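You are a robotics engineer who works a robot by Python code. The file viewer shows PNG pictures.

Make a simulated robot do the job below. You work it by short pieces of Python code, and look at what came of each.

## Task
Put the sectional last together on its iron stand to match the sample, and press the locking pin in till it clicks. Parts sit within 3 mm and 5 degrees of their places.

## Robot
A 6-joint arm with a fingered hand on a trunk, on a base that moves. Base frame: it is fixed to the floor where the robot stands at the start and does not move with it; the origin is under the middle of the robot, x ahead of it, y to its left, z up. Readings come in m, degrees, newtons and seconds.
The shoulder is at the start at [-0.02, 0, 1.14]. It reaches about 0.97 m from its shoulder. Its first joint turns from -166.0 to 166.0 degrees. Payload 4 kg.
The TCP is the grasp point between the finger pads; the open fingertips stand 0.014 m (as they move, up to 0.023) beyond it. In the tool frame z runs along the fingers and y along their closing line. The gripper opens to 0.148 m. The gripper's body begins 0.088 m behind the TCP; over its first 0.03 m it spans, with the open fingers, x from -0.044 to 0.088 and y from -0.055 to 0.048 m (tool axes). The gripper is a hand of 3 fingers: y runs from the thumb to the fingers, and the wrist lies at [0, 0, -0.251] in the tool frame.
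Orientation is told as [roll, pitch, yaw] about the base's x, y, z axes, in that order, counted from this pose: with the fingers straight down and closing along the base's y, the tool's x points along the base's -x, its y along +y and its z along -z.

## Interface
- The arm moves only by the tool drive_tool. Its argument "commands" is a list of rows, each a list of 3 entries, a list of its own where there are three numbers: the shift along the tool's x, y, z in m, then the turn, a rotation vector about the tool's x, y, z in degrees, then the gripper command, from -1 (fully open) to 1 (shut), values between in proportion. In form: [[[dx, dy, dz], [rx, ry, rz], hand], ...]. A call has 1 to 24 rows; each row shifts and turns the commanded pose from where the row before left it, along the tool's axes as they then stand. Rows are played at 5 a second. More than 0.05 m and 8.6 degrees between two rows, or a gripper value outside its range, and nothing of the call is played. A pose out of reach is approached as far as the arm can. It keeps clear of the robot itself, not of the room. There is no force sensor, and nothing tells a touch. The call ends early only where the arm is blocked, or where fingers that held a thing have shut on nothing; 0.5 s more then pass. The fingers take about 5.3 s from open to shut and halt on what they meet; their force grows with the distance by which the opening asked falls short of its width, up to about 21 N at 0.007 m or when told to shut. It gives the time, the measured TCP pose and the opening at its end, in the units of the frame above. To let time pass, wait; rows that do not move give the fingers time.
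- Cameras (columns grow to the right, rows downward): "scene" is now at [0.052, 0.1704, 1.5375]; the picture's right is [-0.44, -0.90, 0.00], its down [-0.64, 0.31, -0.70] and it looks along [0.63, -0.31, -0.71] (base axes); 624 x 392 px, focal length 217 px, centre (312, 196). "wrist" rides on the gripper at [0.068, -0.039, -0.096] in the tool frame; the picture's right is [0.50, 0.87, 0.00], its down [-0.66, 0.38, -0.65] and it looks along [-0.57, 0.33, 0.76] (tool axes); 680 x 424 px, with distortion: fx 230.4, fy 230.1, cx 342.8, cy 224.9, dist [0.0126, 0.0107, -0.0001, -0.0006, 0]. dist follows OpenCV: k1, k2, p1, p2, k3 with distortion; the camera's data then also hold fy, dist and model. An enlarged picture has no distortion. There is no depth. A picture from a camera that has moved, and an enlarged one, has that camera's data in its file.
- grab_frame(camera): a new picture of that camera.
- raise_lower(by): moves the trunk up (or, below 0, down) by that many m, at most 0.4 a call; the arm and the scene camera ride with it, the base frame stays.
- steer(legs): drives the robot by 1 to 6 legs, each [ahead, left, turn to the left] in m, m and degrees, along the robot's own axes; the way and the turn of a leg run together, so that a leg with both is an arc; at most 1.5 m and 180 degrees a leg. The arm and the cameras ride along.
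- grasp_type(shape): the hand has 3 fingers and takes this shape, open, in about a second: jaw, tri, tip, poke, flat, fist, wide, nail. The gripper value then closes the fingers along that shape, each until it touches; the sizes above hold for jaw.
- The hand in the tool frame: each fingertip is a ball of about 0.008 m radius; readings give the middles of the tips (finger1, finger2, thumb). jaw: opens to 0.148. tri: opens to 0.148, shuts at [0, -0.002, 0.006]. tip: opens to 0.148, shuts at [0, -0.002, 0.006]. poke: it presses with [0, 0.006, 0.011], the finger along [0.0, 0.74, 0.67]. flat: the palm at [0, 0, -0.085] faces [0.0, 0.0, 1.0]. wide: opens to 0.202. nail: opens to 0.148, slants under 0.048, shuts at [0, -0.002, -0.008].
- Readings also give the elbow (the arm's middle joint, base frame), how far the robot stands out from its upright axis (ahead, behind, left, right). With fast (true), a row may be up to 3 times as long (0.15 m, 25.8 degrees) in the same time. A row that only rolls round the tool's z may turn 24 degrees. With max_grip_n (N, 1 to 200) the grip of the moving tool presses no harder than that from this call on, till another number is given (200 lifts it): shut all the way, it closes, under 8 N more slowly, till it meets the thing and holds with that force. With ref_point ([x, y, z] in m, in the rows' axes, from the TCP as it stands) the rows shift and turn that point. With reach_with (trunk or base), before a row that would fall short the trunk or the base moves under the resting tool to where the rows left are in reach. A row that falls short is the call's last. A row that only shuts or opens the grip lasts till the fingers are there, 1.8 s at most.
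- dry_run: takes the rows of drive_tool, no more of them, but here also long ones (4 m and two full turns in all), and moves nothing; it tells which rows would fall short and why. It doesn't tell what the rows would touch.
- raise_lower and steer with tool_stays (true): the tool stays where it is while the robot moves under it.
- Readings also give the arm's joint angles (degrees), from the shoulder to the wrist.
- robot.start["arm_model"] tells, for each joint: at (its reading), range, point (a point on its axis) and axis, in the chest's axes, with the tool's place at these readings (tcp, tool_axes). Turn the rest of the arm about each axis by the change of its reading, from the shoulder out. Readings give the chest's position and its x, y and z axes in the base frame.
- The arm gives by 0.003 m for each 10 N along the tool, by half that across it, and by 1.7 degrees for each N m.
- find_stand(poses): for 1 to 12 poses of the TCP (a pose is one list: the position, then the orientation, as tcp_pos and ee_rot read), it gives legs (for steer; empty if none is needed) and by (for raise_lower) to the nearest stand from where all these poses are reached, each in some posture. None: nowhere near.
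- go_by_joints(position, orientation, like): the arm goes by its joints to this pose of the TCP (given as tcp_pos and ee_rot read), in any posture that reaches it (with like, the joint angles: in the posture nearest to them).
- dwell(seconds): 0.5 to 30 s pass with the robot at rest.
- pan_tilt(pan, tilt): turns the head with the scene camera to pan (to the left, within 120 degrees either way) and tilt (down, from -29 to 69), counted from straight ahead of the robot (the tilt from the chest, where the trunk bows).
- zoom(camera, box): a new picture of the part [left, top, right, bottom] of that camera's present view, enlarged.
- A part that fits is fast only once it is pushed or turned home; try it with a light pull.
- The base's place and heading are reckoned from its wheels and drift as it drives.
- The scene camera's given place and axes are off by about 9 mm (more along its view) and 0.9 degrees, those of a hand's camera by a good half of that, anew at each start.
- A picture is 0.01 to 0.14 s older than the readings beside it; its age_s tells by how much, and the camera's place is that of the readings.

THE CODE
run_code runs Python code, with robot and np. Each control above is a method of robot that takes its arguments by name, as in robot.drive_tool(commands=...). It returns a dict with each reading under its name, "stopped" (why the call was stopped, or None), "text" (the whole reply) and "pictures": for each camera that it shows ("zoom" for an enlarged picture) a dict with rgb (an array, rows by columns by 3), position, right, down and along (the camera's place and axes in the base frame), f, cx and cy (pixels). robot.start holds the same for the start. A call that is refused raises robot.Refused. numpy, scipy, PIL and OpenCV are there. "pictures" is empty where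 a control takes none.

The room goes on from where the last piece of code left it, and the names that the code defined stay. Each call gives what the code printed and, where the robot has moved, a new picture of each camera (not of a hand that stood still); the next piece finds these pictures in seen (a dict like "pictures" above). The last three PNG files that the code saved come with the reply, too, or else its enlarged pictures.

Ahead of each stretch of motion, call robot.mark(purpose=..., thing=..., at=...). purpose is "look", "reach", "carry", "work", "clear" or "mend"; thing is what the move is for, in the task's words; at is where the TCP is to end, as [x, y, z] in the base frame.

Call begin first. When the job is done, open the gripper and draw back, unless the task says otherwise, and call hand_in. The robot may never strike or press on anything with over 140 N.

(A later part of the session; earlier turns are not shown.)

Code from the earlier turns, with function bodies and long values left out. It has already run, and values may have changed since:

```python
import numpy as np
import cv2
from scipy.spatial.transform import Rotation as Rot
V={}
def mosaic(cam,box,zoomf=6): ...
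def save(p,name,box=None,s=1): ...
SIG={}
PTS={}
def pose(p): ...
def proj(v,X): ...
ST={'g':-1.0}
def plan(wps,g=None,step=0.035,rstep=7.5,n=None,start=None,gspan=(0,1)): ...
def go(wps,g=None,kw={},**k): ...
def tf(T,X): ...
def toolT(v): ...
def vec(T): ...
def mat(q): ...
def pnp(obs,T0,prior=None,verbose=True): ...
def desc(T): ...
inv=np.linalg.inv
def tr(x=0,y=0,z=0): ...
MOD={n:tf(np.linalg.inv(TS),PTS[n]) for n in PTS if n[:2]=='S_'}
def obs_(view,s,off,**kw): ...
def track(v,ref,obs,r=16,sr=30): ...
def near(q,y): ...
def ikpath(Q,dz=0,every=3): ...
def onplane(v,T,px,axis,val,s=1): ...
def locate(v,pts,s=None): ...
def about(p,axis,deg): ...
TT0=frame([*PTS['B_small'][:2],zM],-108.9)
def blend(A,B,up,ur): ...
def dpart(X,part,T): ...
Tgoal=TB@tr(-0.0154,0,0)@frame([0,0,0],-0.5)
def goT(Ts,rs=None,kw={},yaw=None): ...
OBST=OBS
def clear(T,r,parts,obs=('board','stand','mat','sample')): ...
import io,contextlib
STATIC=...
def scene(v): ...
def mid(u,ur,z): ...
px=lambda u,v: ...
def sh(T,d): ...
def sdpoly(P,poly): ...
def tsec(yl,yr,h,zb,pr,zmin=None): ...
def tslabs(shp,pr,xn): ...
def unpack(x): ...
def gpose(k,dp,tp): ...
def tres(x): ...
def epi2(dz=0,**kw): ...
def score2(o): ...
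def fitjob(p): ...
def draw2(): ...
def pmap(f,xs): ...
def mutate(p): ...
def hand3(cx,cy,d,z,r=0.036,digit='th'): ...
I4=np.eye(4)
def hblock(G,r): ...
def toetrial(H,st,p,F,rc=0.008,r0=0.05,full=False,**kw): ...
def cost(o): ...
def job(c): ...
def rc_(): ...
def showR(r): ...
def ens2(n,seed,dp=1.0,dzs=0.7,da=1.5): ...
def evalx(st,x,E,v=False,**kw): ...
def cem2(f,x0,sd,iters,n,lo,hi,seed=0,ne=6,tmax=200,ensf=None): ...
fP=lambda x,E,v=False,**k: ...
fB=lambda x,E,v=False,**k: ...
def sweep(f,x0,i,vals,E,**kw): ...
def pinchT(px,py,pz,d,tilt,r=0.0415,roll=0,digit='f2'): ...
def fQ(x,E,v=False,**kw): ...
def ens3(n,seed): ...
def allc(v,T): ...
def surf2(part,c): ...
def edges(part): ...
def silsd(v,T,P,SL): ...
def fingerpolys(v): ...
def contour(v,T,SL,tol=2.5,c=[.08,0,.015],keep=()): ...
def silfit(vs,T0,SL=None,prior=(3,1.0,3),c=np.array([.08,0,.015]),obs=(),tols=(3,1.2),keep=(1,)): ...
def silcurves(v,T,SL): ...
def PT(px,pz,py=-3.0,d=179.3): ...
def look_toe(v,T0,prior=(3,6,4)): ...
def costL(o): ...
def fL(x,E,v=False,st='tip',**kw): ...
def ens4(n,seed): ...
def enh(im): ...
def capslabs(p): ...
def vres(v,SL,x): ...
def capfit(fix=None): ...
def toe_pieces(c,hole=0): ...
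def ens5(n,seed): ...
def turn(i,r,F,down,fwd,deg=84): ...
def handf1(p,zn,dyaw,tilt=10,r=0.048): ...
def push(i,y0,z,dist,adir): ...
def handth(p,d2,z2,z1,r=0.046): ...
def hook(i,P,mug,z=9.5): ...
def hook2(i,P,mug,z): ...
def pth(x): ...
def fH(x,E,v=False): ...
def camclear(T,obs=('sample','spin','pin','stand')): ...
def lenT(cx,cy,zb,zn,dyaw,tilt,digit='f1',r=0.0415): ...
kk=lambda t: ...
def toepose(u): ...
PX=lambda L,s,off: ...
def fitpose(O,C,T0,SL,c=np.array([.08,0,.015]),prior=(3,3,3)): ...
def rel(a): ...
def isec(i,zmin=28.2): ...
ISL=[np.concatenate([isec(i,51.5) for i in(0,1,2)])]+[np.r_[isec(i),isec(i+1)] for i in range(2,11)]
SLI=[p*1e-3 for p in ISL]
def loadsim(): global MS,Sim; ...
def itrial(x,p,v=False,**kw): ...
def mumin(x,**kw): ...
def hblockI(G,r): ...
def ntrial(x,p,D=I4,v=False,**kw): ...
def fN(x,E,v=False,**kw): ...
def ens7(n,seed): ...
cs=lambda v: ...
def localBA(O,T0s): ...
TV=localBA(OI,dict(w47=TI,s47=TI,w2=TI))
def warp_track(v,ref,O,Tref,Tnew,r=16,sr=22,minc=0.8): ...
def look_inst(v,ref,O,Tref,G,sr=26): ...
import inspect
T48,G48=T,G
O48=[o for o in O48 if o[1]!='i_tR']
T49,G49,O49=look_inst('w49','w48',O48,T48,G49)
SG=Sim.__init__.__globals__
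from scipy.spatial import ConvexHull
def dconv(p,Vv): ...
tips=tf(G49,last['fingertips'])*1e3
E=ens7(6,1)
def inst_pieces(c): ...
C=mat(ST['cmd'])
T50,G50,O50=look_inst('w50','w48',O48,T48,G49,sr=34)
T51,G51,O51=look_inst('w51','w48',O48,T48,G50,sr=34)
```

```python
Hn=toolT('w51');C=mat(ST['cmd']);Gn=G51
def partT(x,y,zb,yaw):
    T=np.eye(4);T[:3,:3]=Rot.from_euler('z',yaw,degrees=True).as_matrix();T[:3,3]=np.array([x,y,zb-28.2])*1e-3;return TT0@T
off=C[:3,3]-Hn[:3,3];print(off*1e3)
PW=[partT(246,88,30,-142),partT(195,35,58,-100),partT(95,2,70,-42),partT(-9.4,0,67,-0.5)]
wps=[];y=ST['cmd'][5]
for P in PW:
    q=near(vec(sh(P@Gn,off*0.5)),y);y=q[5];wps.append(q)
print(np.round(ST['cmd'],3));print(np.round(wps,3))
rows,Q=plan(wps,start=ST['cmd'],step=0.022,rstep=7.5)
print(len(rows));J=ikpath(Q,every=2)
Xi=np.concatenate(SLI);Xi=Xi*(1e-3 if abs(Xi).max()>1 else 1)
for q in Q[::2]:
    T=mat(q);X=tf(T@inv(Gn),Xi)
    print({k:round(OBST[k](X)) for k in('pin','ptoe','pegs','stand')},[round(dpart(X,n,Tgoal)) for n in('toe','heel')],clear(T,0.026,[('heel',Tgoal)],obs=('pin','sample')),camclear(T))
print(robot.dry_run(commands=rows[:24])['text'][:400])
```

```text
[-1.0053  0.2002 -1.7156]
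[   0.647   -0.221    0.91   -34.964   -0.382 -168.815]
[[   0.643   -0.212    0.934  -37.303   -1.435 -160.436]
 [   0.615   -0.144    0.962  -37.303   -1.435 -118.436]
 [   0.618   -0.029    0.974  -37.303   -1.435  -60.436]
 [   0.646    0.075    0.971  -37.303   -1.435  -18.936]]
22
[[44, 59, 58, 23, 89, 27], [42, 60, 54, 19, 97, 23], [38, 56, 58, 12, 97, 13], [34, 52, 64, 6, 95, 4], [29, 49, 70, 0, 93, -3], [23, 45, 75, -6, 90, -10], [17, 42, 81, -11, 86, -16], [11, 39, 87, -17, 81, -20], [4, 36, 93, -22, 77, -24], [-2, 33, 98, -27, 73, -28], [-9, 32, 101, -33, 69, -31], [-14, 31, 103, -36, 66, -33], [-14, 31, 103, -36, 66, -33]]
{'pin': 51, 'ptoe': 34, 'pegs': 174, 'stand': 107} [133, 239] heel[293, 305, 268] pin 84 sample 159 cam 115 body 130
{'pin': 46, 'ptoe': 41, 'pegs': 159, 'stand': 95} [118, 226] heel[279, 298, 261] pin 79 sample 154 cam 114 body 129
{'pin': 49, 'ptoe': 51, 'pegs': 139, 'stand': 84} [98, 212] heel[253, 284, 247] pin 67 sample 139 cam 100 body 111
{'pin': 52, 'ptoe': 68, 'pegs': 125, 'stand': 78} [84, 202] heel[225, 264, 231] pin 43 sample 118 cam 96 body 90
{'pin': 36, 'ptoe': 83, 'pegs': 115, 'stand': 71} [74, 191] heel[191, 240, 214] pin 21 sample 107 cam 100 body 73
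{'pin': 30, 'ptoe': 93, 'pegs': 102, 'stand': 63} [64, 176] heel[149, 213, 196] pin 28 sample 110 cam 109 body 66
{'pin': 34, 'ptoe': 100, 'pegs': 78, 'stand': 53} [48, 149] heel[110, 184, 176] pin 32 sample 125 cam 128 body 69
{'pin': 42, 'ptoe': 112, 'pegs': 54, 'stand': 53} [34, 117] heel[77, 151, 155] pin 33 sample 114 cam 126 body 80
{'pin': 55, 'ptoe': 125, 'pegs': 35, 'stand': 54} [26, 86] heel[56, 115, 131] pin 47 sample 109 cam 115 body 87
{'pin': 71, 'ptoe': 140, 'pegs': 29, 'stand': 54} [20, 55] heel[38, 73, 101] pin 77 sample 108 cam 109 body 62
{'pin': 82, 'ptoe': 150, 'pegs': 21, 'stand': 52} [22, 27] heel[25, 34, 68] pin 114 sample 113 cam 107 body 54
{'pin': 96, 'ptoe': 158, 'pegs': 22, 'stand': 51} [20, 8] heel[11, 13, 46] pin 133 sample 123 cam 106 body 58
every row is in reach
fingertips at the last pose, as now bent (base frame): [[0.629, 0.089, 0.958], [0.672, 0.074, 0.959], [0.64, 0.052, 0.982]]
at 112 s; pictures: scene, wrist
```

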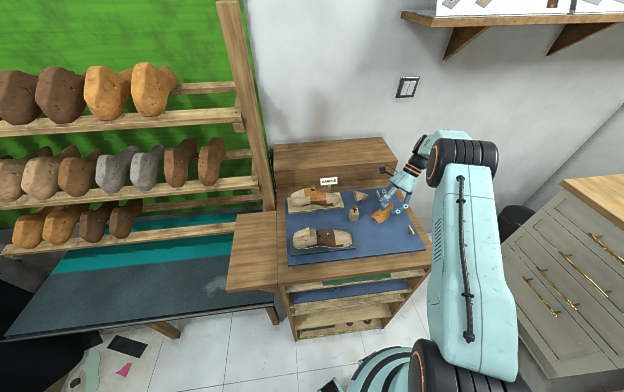

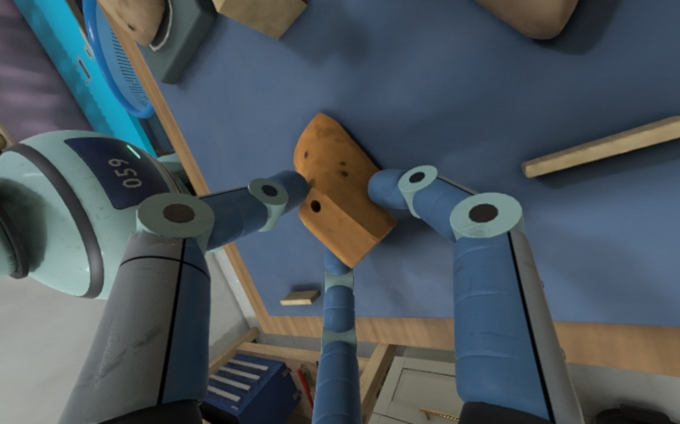

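```python
go(wps,start=ST['cmd'],step=0.022,rstep=7.5,n=24)
T52,G52,O52=look_inst('w52','w48',O48,T48,G51,sr=34)
print('in hand',desc(G51@inv(G52)),'vs goal',desc(inv(Tgoal)@T52))
save(V['w52'],'b.png',None,0.7)
```

```text
{'stopped': None, 'clock': 117.1, 'tcp_pos': [0.6484, 0.074, 0.973], 'ee_rot': [-37.5, -1.7, -18.9], 'opening': 0.0373, 'fingertips': [[0.0221, 0.0132, 0.0063], [-0.0223, 0.0131, 0.0039], [-0.0004, -0.0254, 0.0051]], 'joint angles': [-13.7, 31.4, 0.0, 102.2, -36.5, 66.5, -33.4], 'chest position': [0.1662, 0.0996, 1.1433]}
['i_hole', 'i_knot', 'i_tL', 'i_k3', 'i_k4']
pnp res [1.2 0.8 0.8 1.4 0.8]
(array([25.7, 25.9, 25.4]), array([6.3, 3.9, 5.1])) tips [[-15.9, -19.9, 46.2], [-17.4, 24.5, 48.4], [13.5, 2.5, 71.4]] G (array([-9.57,  2.11, 59.52]), array([-141.39,    0.34,  -89.86]))
in hand (array([-1.16,  1.02, -0.42]), array([1.09, 1.31, 0.35])) vs goal (array([ 3.76,  1.97, 24.32]), array([1.31, 1.25, 0.3 ]))
at 117 s; pictures: scene, wrist, a.png, b.png
```

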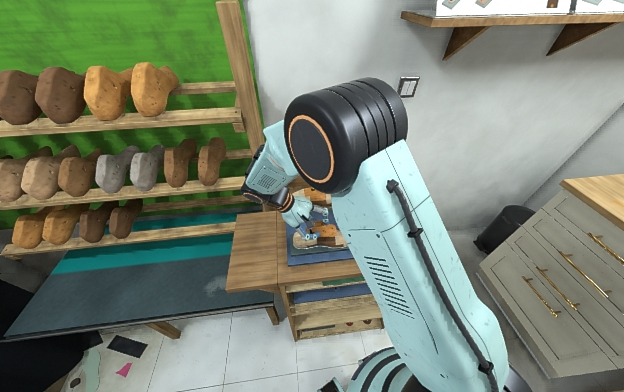

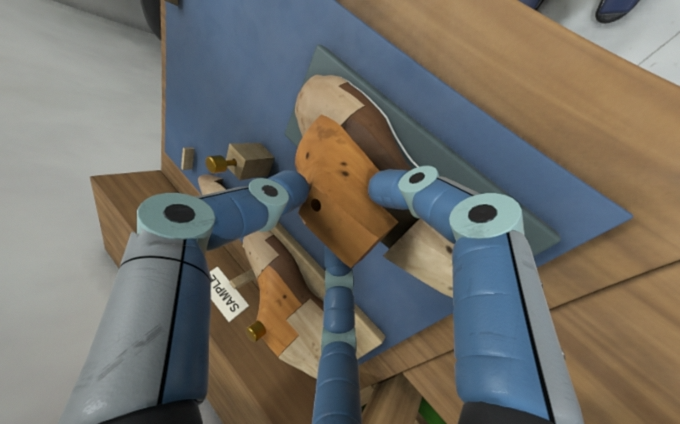

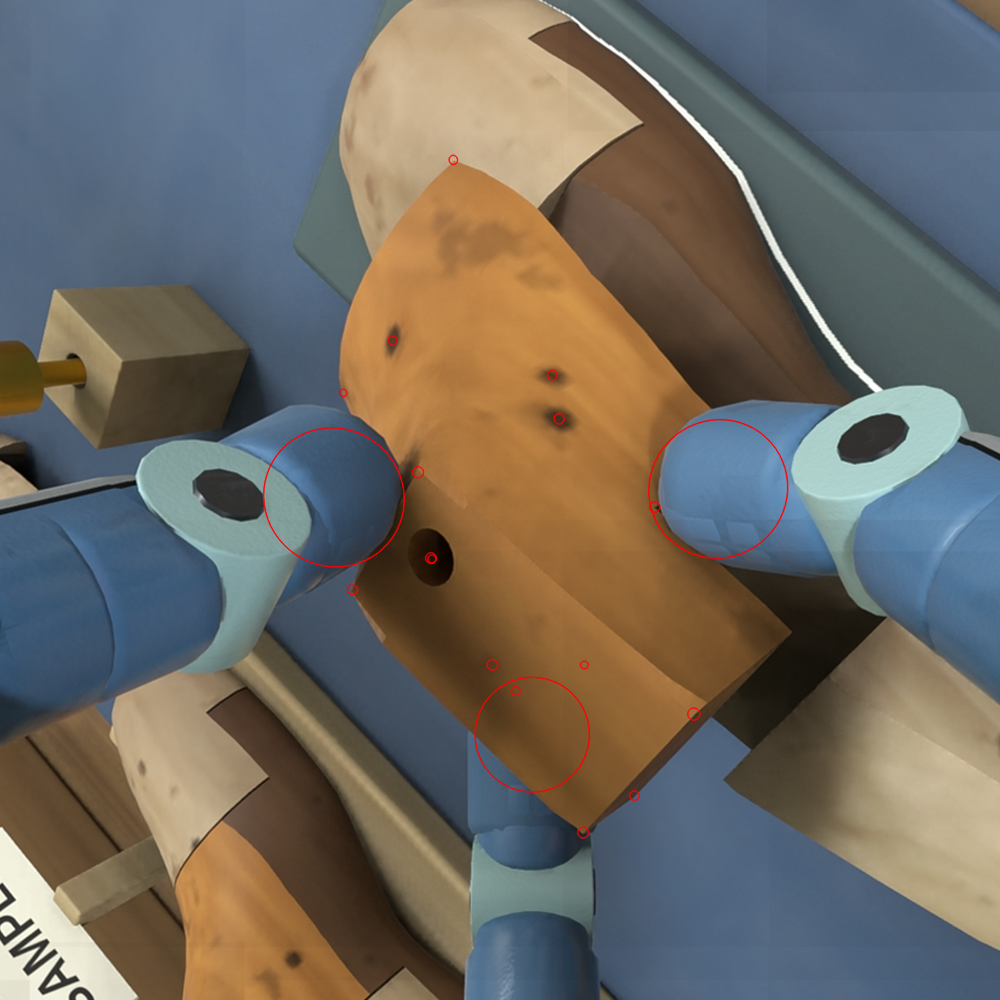

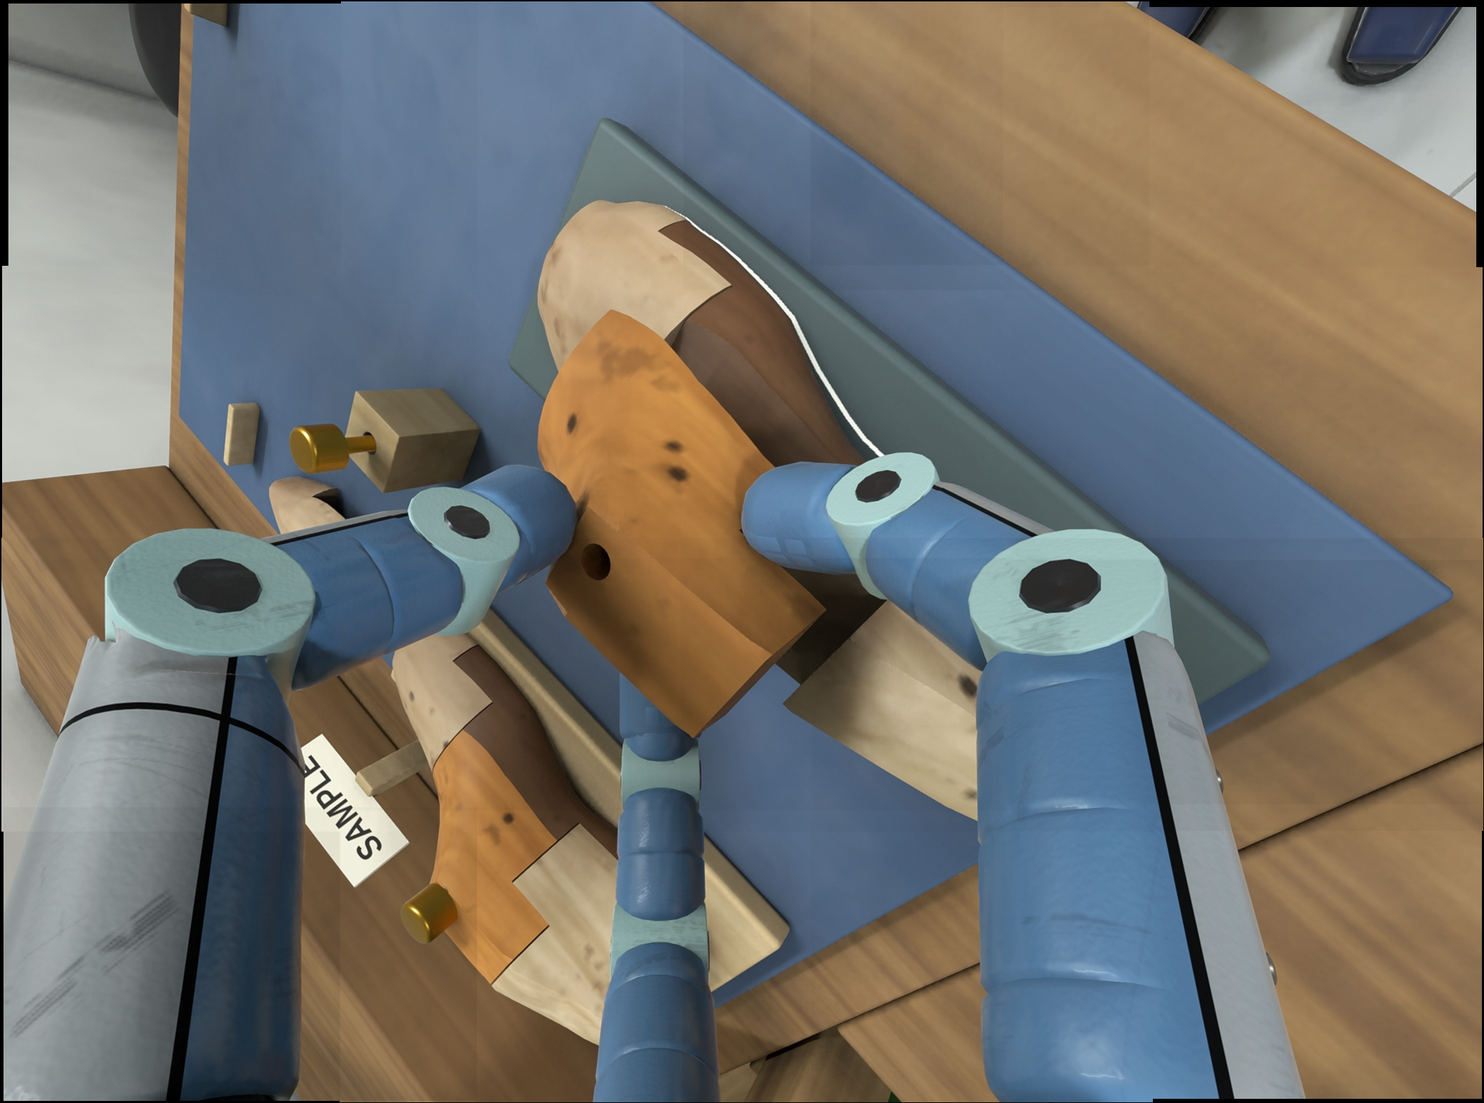

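```python
im=V['w52']['rgb'].copy()
for n,X in PTS.items():
    R,P=pose('w52')
    if (X-P)@R[:,2]<0.02: continue
    u=proj('w52',X)
    if 0<u[0]<im.shape[1] and 0<u[1]<im.shape[0]:
        cv2.circle(im,tuple(np.round(u).astype(int).tolist()),4,(255,0,0),1);cv2.putText(im,n,(int(u[0])+6,int(u[1])),0,0.6,(255,255,0),1)
save(im,'a.png',None,0.8)
print({k:(v*1e3).round(1).tolist() for k,v in MOD.items() if not k.startswith('i_')})
```

```text
{'S_hole': [0.0, 0.0, 28.0], 'S_pH': [-28.9, 0.0, 35.7], 'S_pI': [27.9, 0.0, 38.8], 'S_pT': [60.9, 0.0, 25.3], 'S_hR': [-45.7, -23.5, 14.1], 'S_hL': [-45.2, 23.8, 15.0], 'S_mR': [-12.1, -20.2, 28.2], 'S_mL': [-12.3, 24.1, 28.2], 'S_fR': [49.7, -31.9, 16.2], 'S_knot': [73.8, -23.2, 15.3], 'S_fL': [49.1, 30.2, 16.7], 'S_tL': [76.5, 25.8, 14.3], 'S_k2': [52.1, -11.4, 15.1], 'S_k3': [52.7, 13.4, 15.3], 'S_k4': [-28.6, -19.6, 14.6], 'T_knot': [106.4, -9.4, 17.0], 'T_bL': [50.3, 30.2, 15.3], 'T_iL': [77.0, 24.5, 14.7], 'T_bR': [50.1, -31.8, 14.1], 'T_iR': [77.2, -30.7, 16.0], 'T_uR': [77.1, -33.9, 0.2], 'T_s1': [70.2, -15.9, 21.6], 'T_s2': [87.4, 6.1, 24.0], 'T_s3': [66.7, -27.0, 13.4], 'H_k1': [-49.7, 14.4, 54.2], 'H_k2': [-42.5, 22.3, 30.7], 'H_k3': [-85.5, 11.5, 23.2], 'H_k4': [-89.0, 0.9, 37.6], 'H_k5': [-73.5, 3.4, 55.8], 'H_tR': [-33.7, -10.6, 69.5], 'H_tL': [-34.0, 11.8, 69.4], 'H_fL': [-12.6, 19.3, 51.5], 'H_fR': [-12.6, -14.8, 50.9], 'H_bL': [-12.9, 25.2, 14.7], 'H_uL': [-45.6, 24.5, 15.3], 'H_bR': [-13.5, -21.4, 11.0], 'H_iL': [-34.0, 16.6, 51.6], 'H_iR': [-33.4, -15.5, 52.4], 'H_k6': [-13.0, 13.0, 24.0], 'H_k7': [-12.7, -10.8, 21.0], 'H_k8': [-33.9, -7.8, 56.4], 't_bL': [50.2, 31.1, 15.3], 't_bR': [50.2, -32.2, 15.3], 't_iL': [77.0, 25.4, 15.3], 't_iR': [77.0, -30.6, 15.3]}
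at 117 s; pictures: a.png
```

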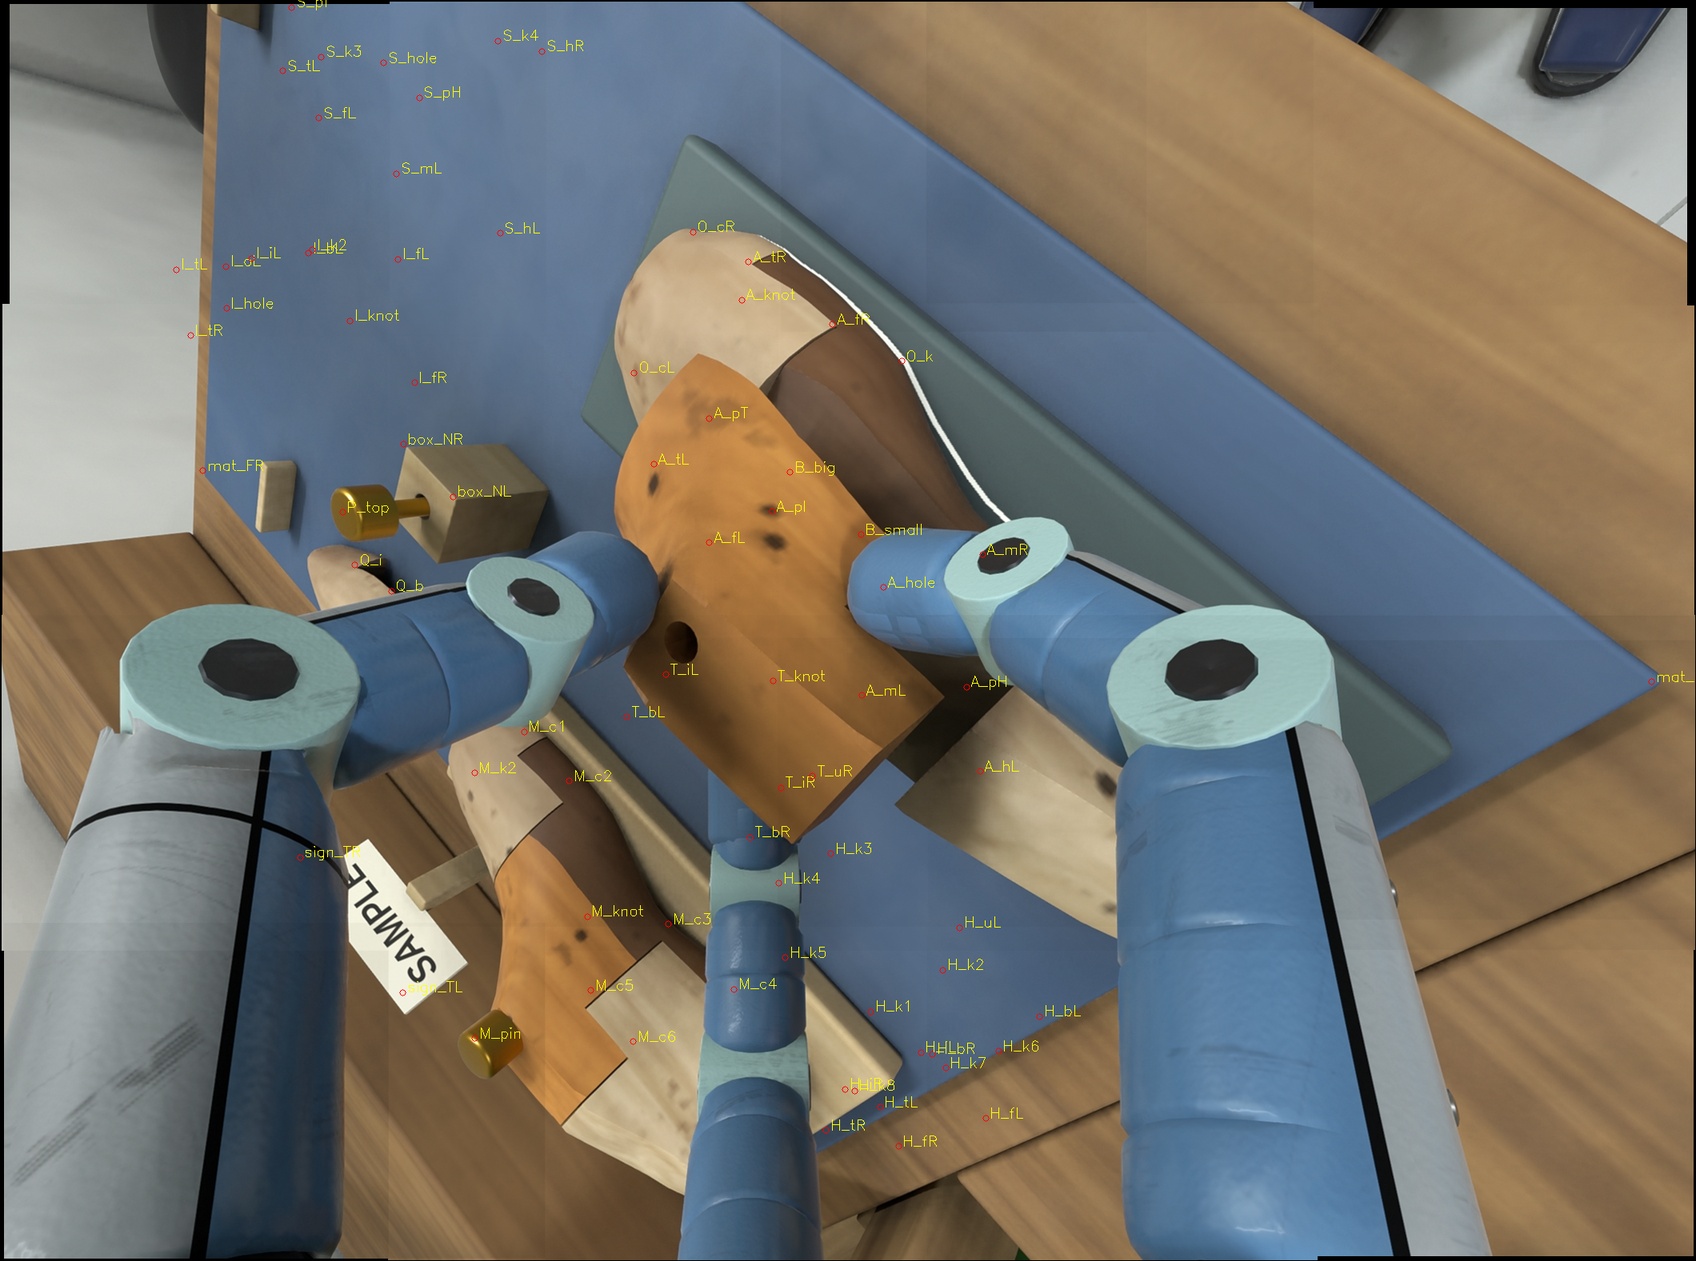

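```python
save(V['w52'],'a.png',(400,250,1200,750),2)
save(V['w52'],'b.png',(740,700,1440,1120),2)
scene('s52')
u=proj('s52',tf(Tgoal,[0,0,0.05]));print(u)
b=(int(u[0])-130,int(u[1])-110,int(u[0])+170,int(u[1])+110);print(b)
save(V['s52'],'c.png',b,5)
```

```text
['mat_FR', 'mat_NL', 'O_k']
locate s52 3 [12.2  0.5  2.1] [-0.4  0.9  0.4]
[269.6554 364.4107]
(139, 254, 439, 474)
at 117 s; pictures: a.png, b.png, c.png
```

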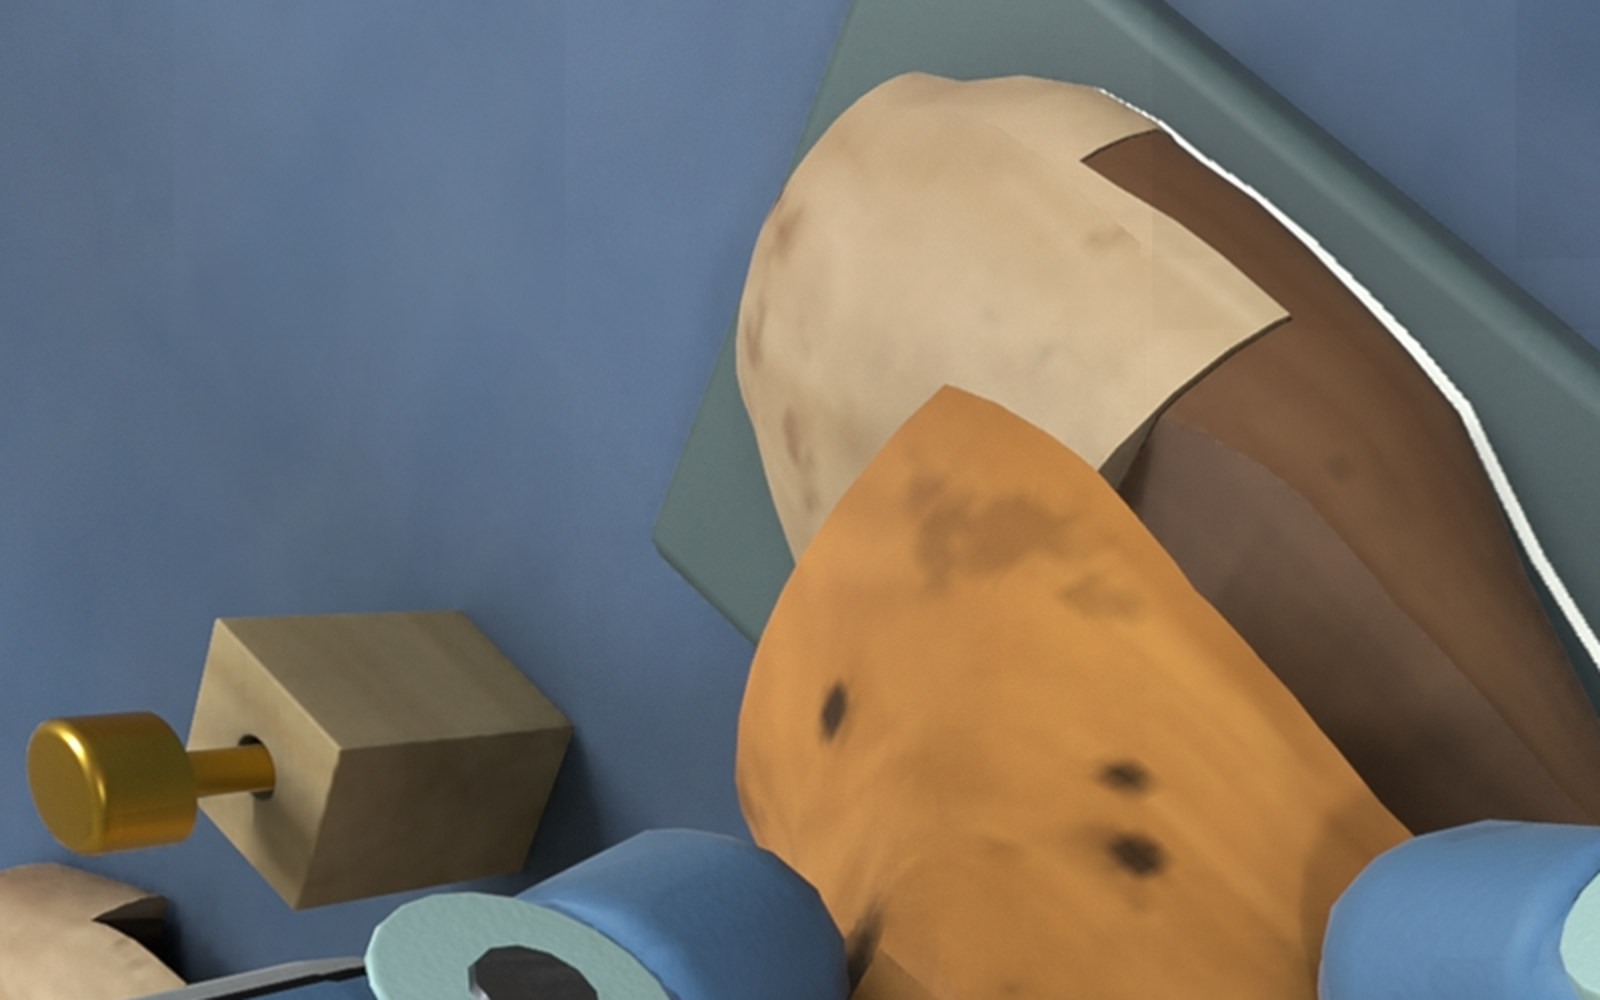

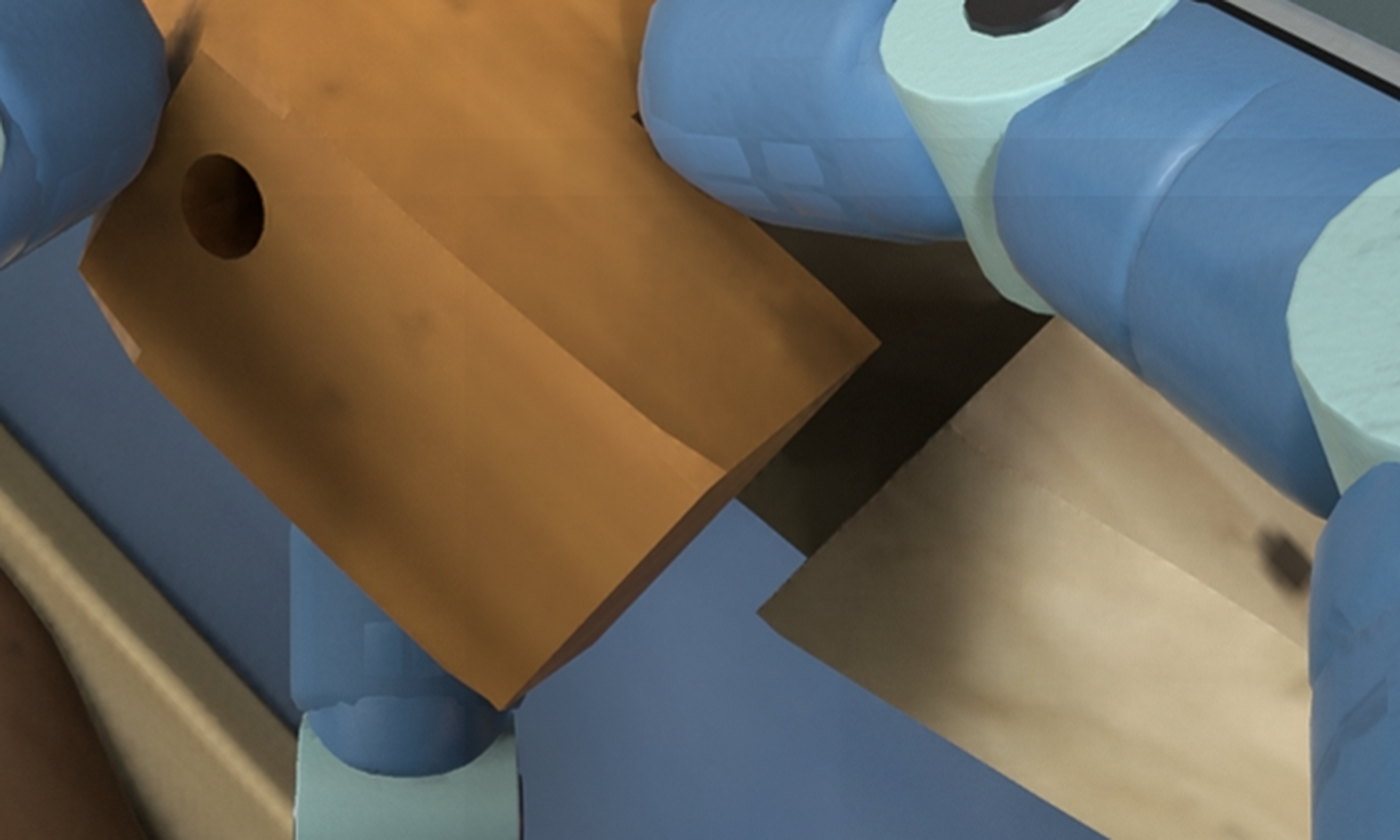

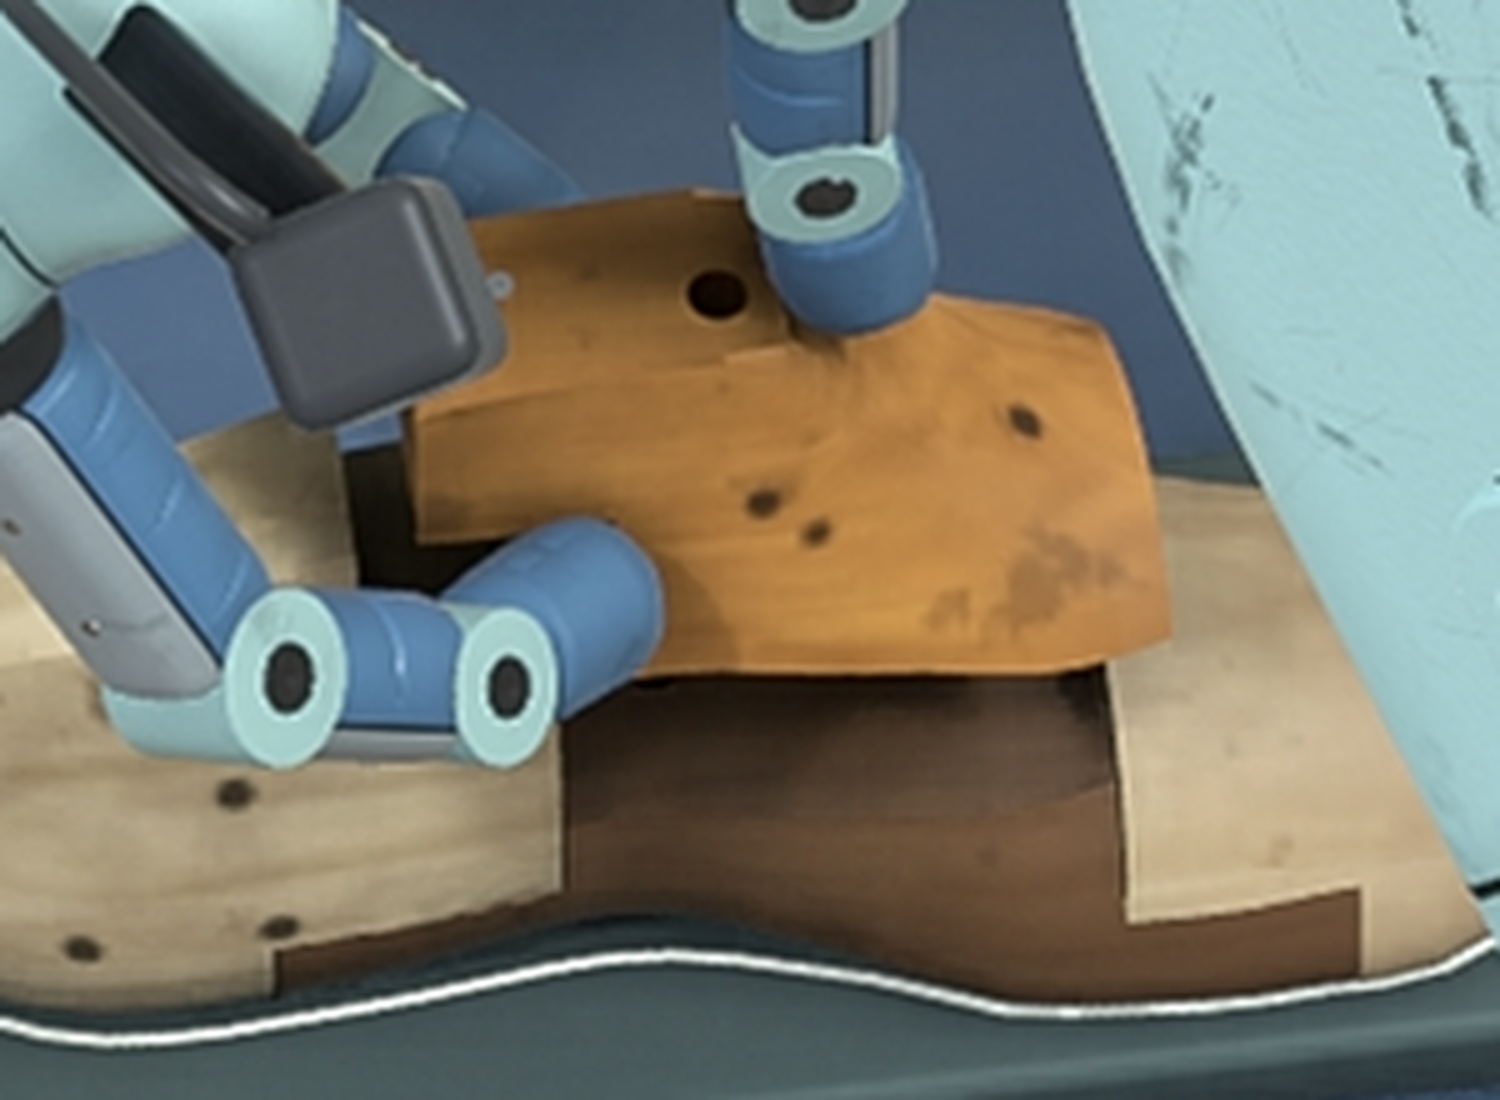

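```python
PTS['A_uR']=tf(Tgoal,[0.0494,-0.0216,0.0279]);PTS['A_HtL']=tf(Tgoal,[-0.0345,0.0113,0.0693]);PTS['A_HtR']=tf(Tgoal,[-0.0345,-0.0106,0.0693])
for k in('A_uR','A_HtL','A_HtR'): SIG[k]=0.0005
d_=lambda o:{n:u for _,n,u in o}
SW52=obs_('w52',2,(400,250),box_NR=(218,619),box_NL=(339,750),P_top=(62,786),A_tR=(1086,161),A_fR=(1291,320),O_k=(1467,408),Q_i=(92,919),A_uR=(1160,414))+obs_('w52',2,(740,700),A_HtL=(757,612),A_HtR=(1056,315))
locate('w52',d_(SW52))
SS52=obs_('s52',5,(139,254),A_fR=(1124,924),A_tR=(1357,891),A_mR=(568,818),A_uR=(1113,783),A_hR=(277,953))
with contextlib.redirect_stdout(io.StringIO()): t=track('s52','s1',[('s1',n,proj('s1',PTS[n])) for n in('mat_NL','O_k')],r=9,sr=14)
SS52+=t;locate('s52',d_(SS52))
O52=obs_('w52',2,(400,250),i_fR=(946,384),i_knot=(834,712),i_k3=(1124,776),i_k4=(1137,855))+obs_('w52',2,(740,700),i_tL=(503,711),i_iR=(631,115),i_hole=(222.5,206),i_nL=(79,267),i_nR=(204,51))
OS52=obs_('s52',5,(139,254),i_hole=(717,294),i_knot=(1025,421),i_k3=(816,533),i_k4=(763,502),i_fR=(1171,636))
def rel(T):
    D=inv(Tgoal)@T;return 'peg',((tf(D,[0.0278,0,0.0282])-[0.0278,0,0.0282])*1e3).round(2),'pin',((tf(D,[0,0,0.0282])-[0,0,0.0282])*1e3).round(2),'top',((tf(D,[0,0,0.0692])-[0,0,0.0692])*1e3).round(2),desc(D)[1]
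Tw=pnp(O52,T52);print(rel(Tw))
T52=pnp(O52+OS52,T52);print(rel(T52))
print('hand',desc(inv(toolT('w52'))@mat(ST['cmd'])))
print({n:(tf(inv(Tgoal),PTS[n])*1e3).round(1).tolist() for n in PTS if n.startswith('A_')})
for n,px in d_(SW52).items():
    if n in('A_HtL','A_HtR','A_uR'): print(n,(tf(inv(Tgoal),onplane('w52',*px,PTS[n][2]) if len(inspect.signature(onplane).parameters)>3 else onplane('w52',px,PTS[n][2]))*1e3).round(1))
```

```text
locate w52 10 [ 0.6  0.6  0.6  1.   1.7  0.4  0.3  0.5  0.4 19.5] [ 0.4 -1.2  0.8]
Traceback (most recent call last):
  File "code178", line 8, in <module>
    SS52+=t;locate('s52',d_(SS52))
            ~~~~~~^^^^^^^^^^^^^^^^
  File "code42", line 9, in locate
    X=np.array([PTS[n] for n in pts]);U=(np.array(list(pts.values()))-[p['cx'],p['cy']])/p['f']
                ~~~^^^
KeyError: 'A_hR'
at 117 s; pictures: none, as the robot has not moved
```

```python
SS52=[o for o in SS52 if o[1]!='A_hR'];locate('s52',d_(SS52))
SW52=[o for o in SW52 if o[1]!='A_HtR'];locate('w52',d_(SW52))
O52=obs_('w52',2,(400,250),i_fR=(946,384),i_knot=(834,712),i_k3=(1124,776),i_k4=(1137,855))+obs_('w52',2,(740,700),i_tL=(503,711),i_iR=(631,115),i_hole=(222.5,206),i_nL=(79,267),i_nR=(204,51))
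OS52=obs_('s52',5,(139,254),i_hole=(717,294),i_knot=(1025,421),i_k3=(816,533),i_k4=(763,502),i_fR=(1171,636))
def rel(T):
    D=inv(Tgoal)@T;return 'peg',((tf(D,[0.0278,0,0.0282])-[0.0278,0,0.0282])*1e3).round(2),'pin',((tf(D,[0,0,0.0282])-[0,0,0.0282])*1e3).round(2),'top',((tf(D,[0,0,0.0692])-[0,0,0.0692])*1e3).round(2),desc(D)[1]
Tw=pnp(O52,T52);print(rel(Tw))
T52=pnp(O52+OS52,T52);print(rel(T52))
print('hand',desc(inv(toolT('w52'))@mat(ST['cmd'])))
print({n:(tf(inv(Tgoal),PTS[n])*1e3).round(1).tolist() for n in PTS if n.startswith('A_')})
```

```text
locate s52 6 [0.8 1.2 2.3 1.  0.5 2.3] [-0.2 -0.   0.1]
locate w52 9 [0.7 0.4 0.5 1.3 1.3 0.6 0.4 0.7 0.8] [ 0.1 -1.2  0.3]
pnp res [0.7 0.4 0.9 0.6 1.1 0.8 1.1 0.6 1.5]
('peg', array([ 5.44,  1.79, 24.1 ]), 'pin', array([ 5.44,  1.69, 24.73]), 'top', array([ 6.38,  0.54, 24.7 ]), array([1.61, 1.3 , 0.2 ]))
pnp res [0.7 1.  1.1 0.8 1.5 1.5 1.3 0.5 1.9 1.9 1.4 3.6 3.4 2.2]
('peg', array([ 5.16,  1.65, 24.48]), 'pin', array([ 5.17,  1.49, 25.17]), 'top', array([ 6.19,  0.28, 25.14]), array([1.71, 1.42, 0.33]))
hand (array([1.59, 1.15, 1.43]), array([-0.09,  0.02, -0.21]))
{'A_hole': [-0.1, 0.1, 27.9], 'A_pI': [27.8, 0.0, 38.7], 'A_pT': [60.6, -0.0, 25.0], 'A_knot': [73.6, -23.1, 14.5], 'A_hL': [-44.9, 25.3, 12.6], 'A_pH': [-28.9, 0.1, 36.0], 'A_mL': [-12.2, 24.2, 27.9], 'A_mR': [-12.2, -19.9, 27.9], 'A_fL': [49.3, 31.2, 15.1], 'A_fR': [49.3, -32.2, 15.1], 'A_tL': [76.1, 25.6, 15.1], 'A_tR': [76.1, -30.7, 15.1], 'A_uR': [49.4, -21.6, 27.9], 'A_HtL': [-34.5, 11.3, 69.3], 'A_HtR': [-34.5, -10.6, 69.3]}
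at 117 s; pictures: none, as the robot has not moved
```

```python
T52=blend(Tw,T52,0.5,0.5);TV['w52']=Tw
C=mat(ST['cmd']);K=inv(T52)@C   # commanded hand in the part's frame
goal=lambda x,y,h:Tgoal@tr(x*1e-3,y*1e-3,h*1e-3)@K
B=goal(0.4,0,13)
goT([blend(C,B,0.25,0.4),blend(C,B,0.6,0.85),blend(C,B,0.88,1),B])
def look2(v,vs,refw='w52',refs='s52'):
    V[v]=mosaic('wrist',[100,0,640,400],4);V[vs]=mosaic('scene',[275,172,445,280])
    def st(vv,ref,S,r,sr):
        out={}
        A=cv2.cvtColor(V[ref]['rgb'],cv2.COLOR_RGB2LAB).astype(np.float32);Bq=cv2.cvtColor(V[vv]['rgb'],cv2.COLOR_RGB2LAB).astype(np.float32)
        for _,n,u in S:
            w=u+proj(vv,PTS[n])-proj(ref,PTS[n]);cut=lambda I,c,r:cv2.warpAffine(I,np.array([[1,0,r-c[0]],[0,1,r-c[1]]]),(2*r+1,)*2)
            m=cv2.matchTemplate(cut(Bq,w,r+sr),cut(A,u,r),cv2.TM_CCOEFF_NORMED);j,i=np.unravel_index(m.argmax(),m.shape)
            if m.max()<0.88 or i in(0,2*sr) or j in(0,2*sr): continue
            sub=lambda a,b,c:0.5*(a-c)/(a-2*b+c);out[n]=w+[i-sr+sub(*m[j,i-1:i+2]),j-sr+sub(*m[j-1:j+2,i])]
        print(list(out));locate(vv,out)
    st(v,refw,SW52,10,16);st(vs,refs,SS52,6,10)
    T=toolT(v)@inv(toolT(refw))@TV[refw];o=warp_track(v,refw,O52,TV[refw],T,r=13,sr=22);Tw=pnp(o,T);print(rel(Tw));print('in hand',desc(inv(TV[refw])@toolT(refw)@inv(toolT(v))@Tw))
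    os_=warp_track(vs,refs,OS52,TV[refw],Tw,r=7,sr=10);T=pnp(o+os_,Tw);print(rel(T))
    save(V[v],'a.png',(640,250,1540,1150),1.3);save(V[vs],'b.png',(139,254,439,474),4);return Tw,T
Tw53,T53=look2('w53','s53')
```

```text
{'stopped': None, 'clock': 118.4, 'tcp_pos': [0.649, 0.0814, 0.9605], 'ee_rot': [-38.6, -0.1, -19.0], 'opening': 0.0373, 'fingertips': [[0.0221, 0.0132, 0.0063], [-0.0223, 0.0131, 0.0039], [-0.0004, -0.0254, 0.0051]], 'joint angles': [-14.3, 34.1, 0.0, 100.2, -35.9, 67.9, -33.9], 'chest position': [0.1661, 0.0997, 1.1433]}
['box_NR', 'box_NL', 'P_top', 'A_tR', 'A_fR', 'O_k', 'Q_i', 'A_uR']
locate w53 8 [0.8 0.2 0.7 1.7 1.4 0.4 0.5 0.8] [-1.1 -1.5  0.7]
['A_fR', 'A_mR', 'A_uR', 'mat_NL', 'O_k']
locate s53 5 [0.4 2.2 1.4 0.8 0.8] [-0.2 -0.   0.1]
['i_fR', 'i_knot', 'i_k3', 'i_k4', 'i_tL', 'i_iR', 'i_hole', 'i_nL', 'i_nR']
pnp res [0.9 0.5 1.  0.4 1.  1.  1.1 0.6 1.6]
('peg', array([ 0.36,  0.43, 12.48]), 'pin', array([ 0.36,  0.22, 12.55]), 'top', array([ 0.45,  0.4 , 12.55]), array([-0.24,  0.14,  0.42]))
in hand (array([-0.04, -0.13, -0.03]), array([-0.16,  0.05,  0.07]))
['i_hole', 'i_knot', 'i_k3', 'i_k4']
pnp res [0.8 0.7 1.  0.5 1.  1.4 1.3 0.1 1.8 1.2 0.2 3.  2.8]
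('peg', array([ 0.21,  0.35, 12.69]), 'pin', array([ 0.21,  0.13, 12.78]), 'top', array([ 0.35,  0.28, 12.78]), array([-0.21,  0.19,  0.46]))
at 118 s; pictures: scene, wrist, a.png, b.png
```

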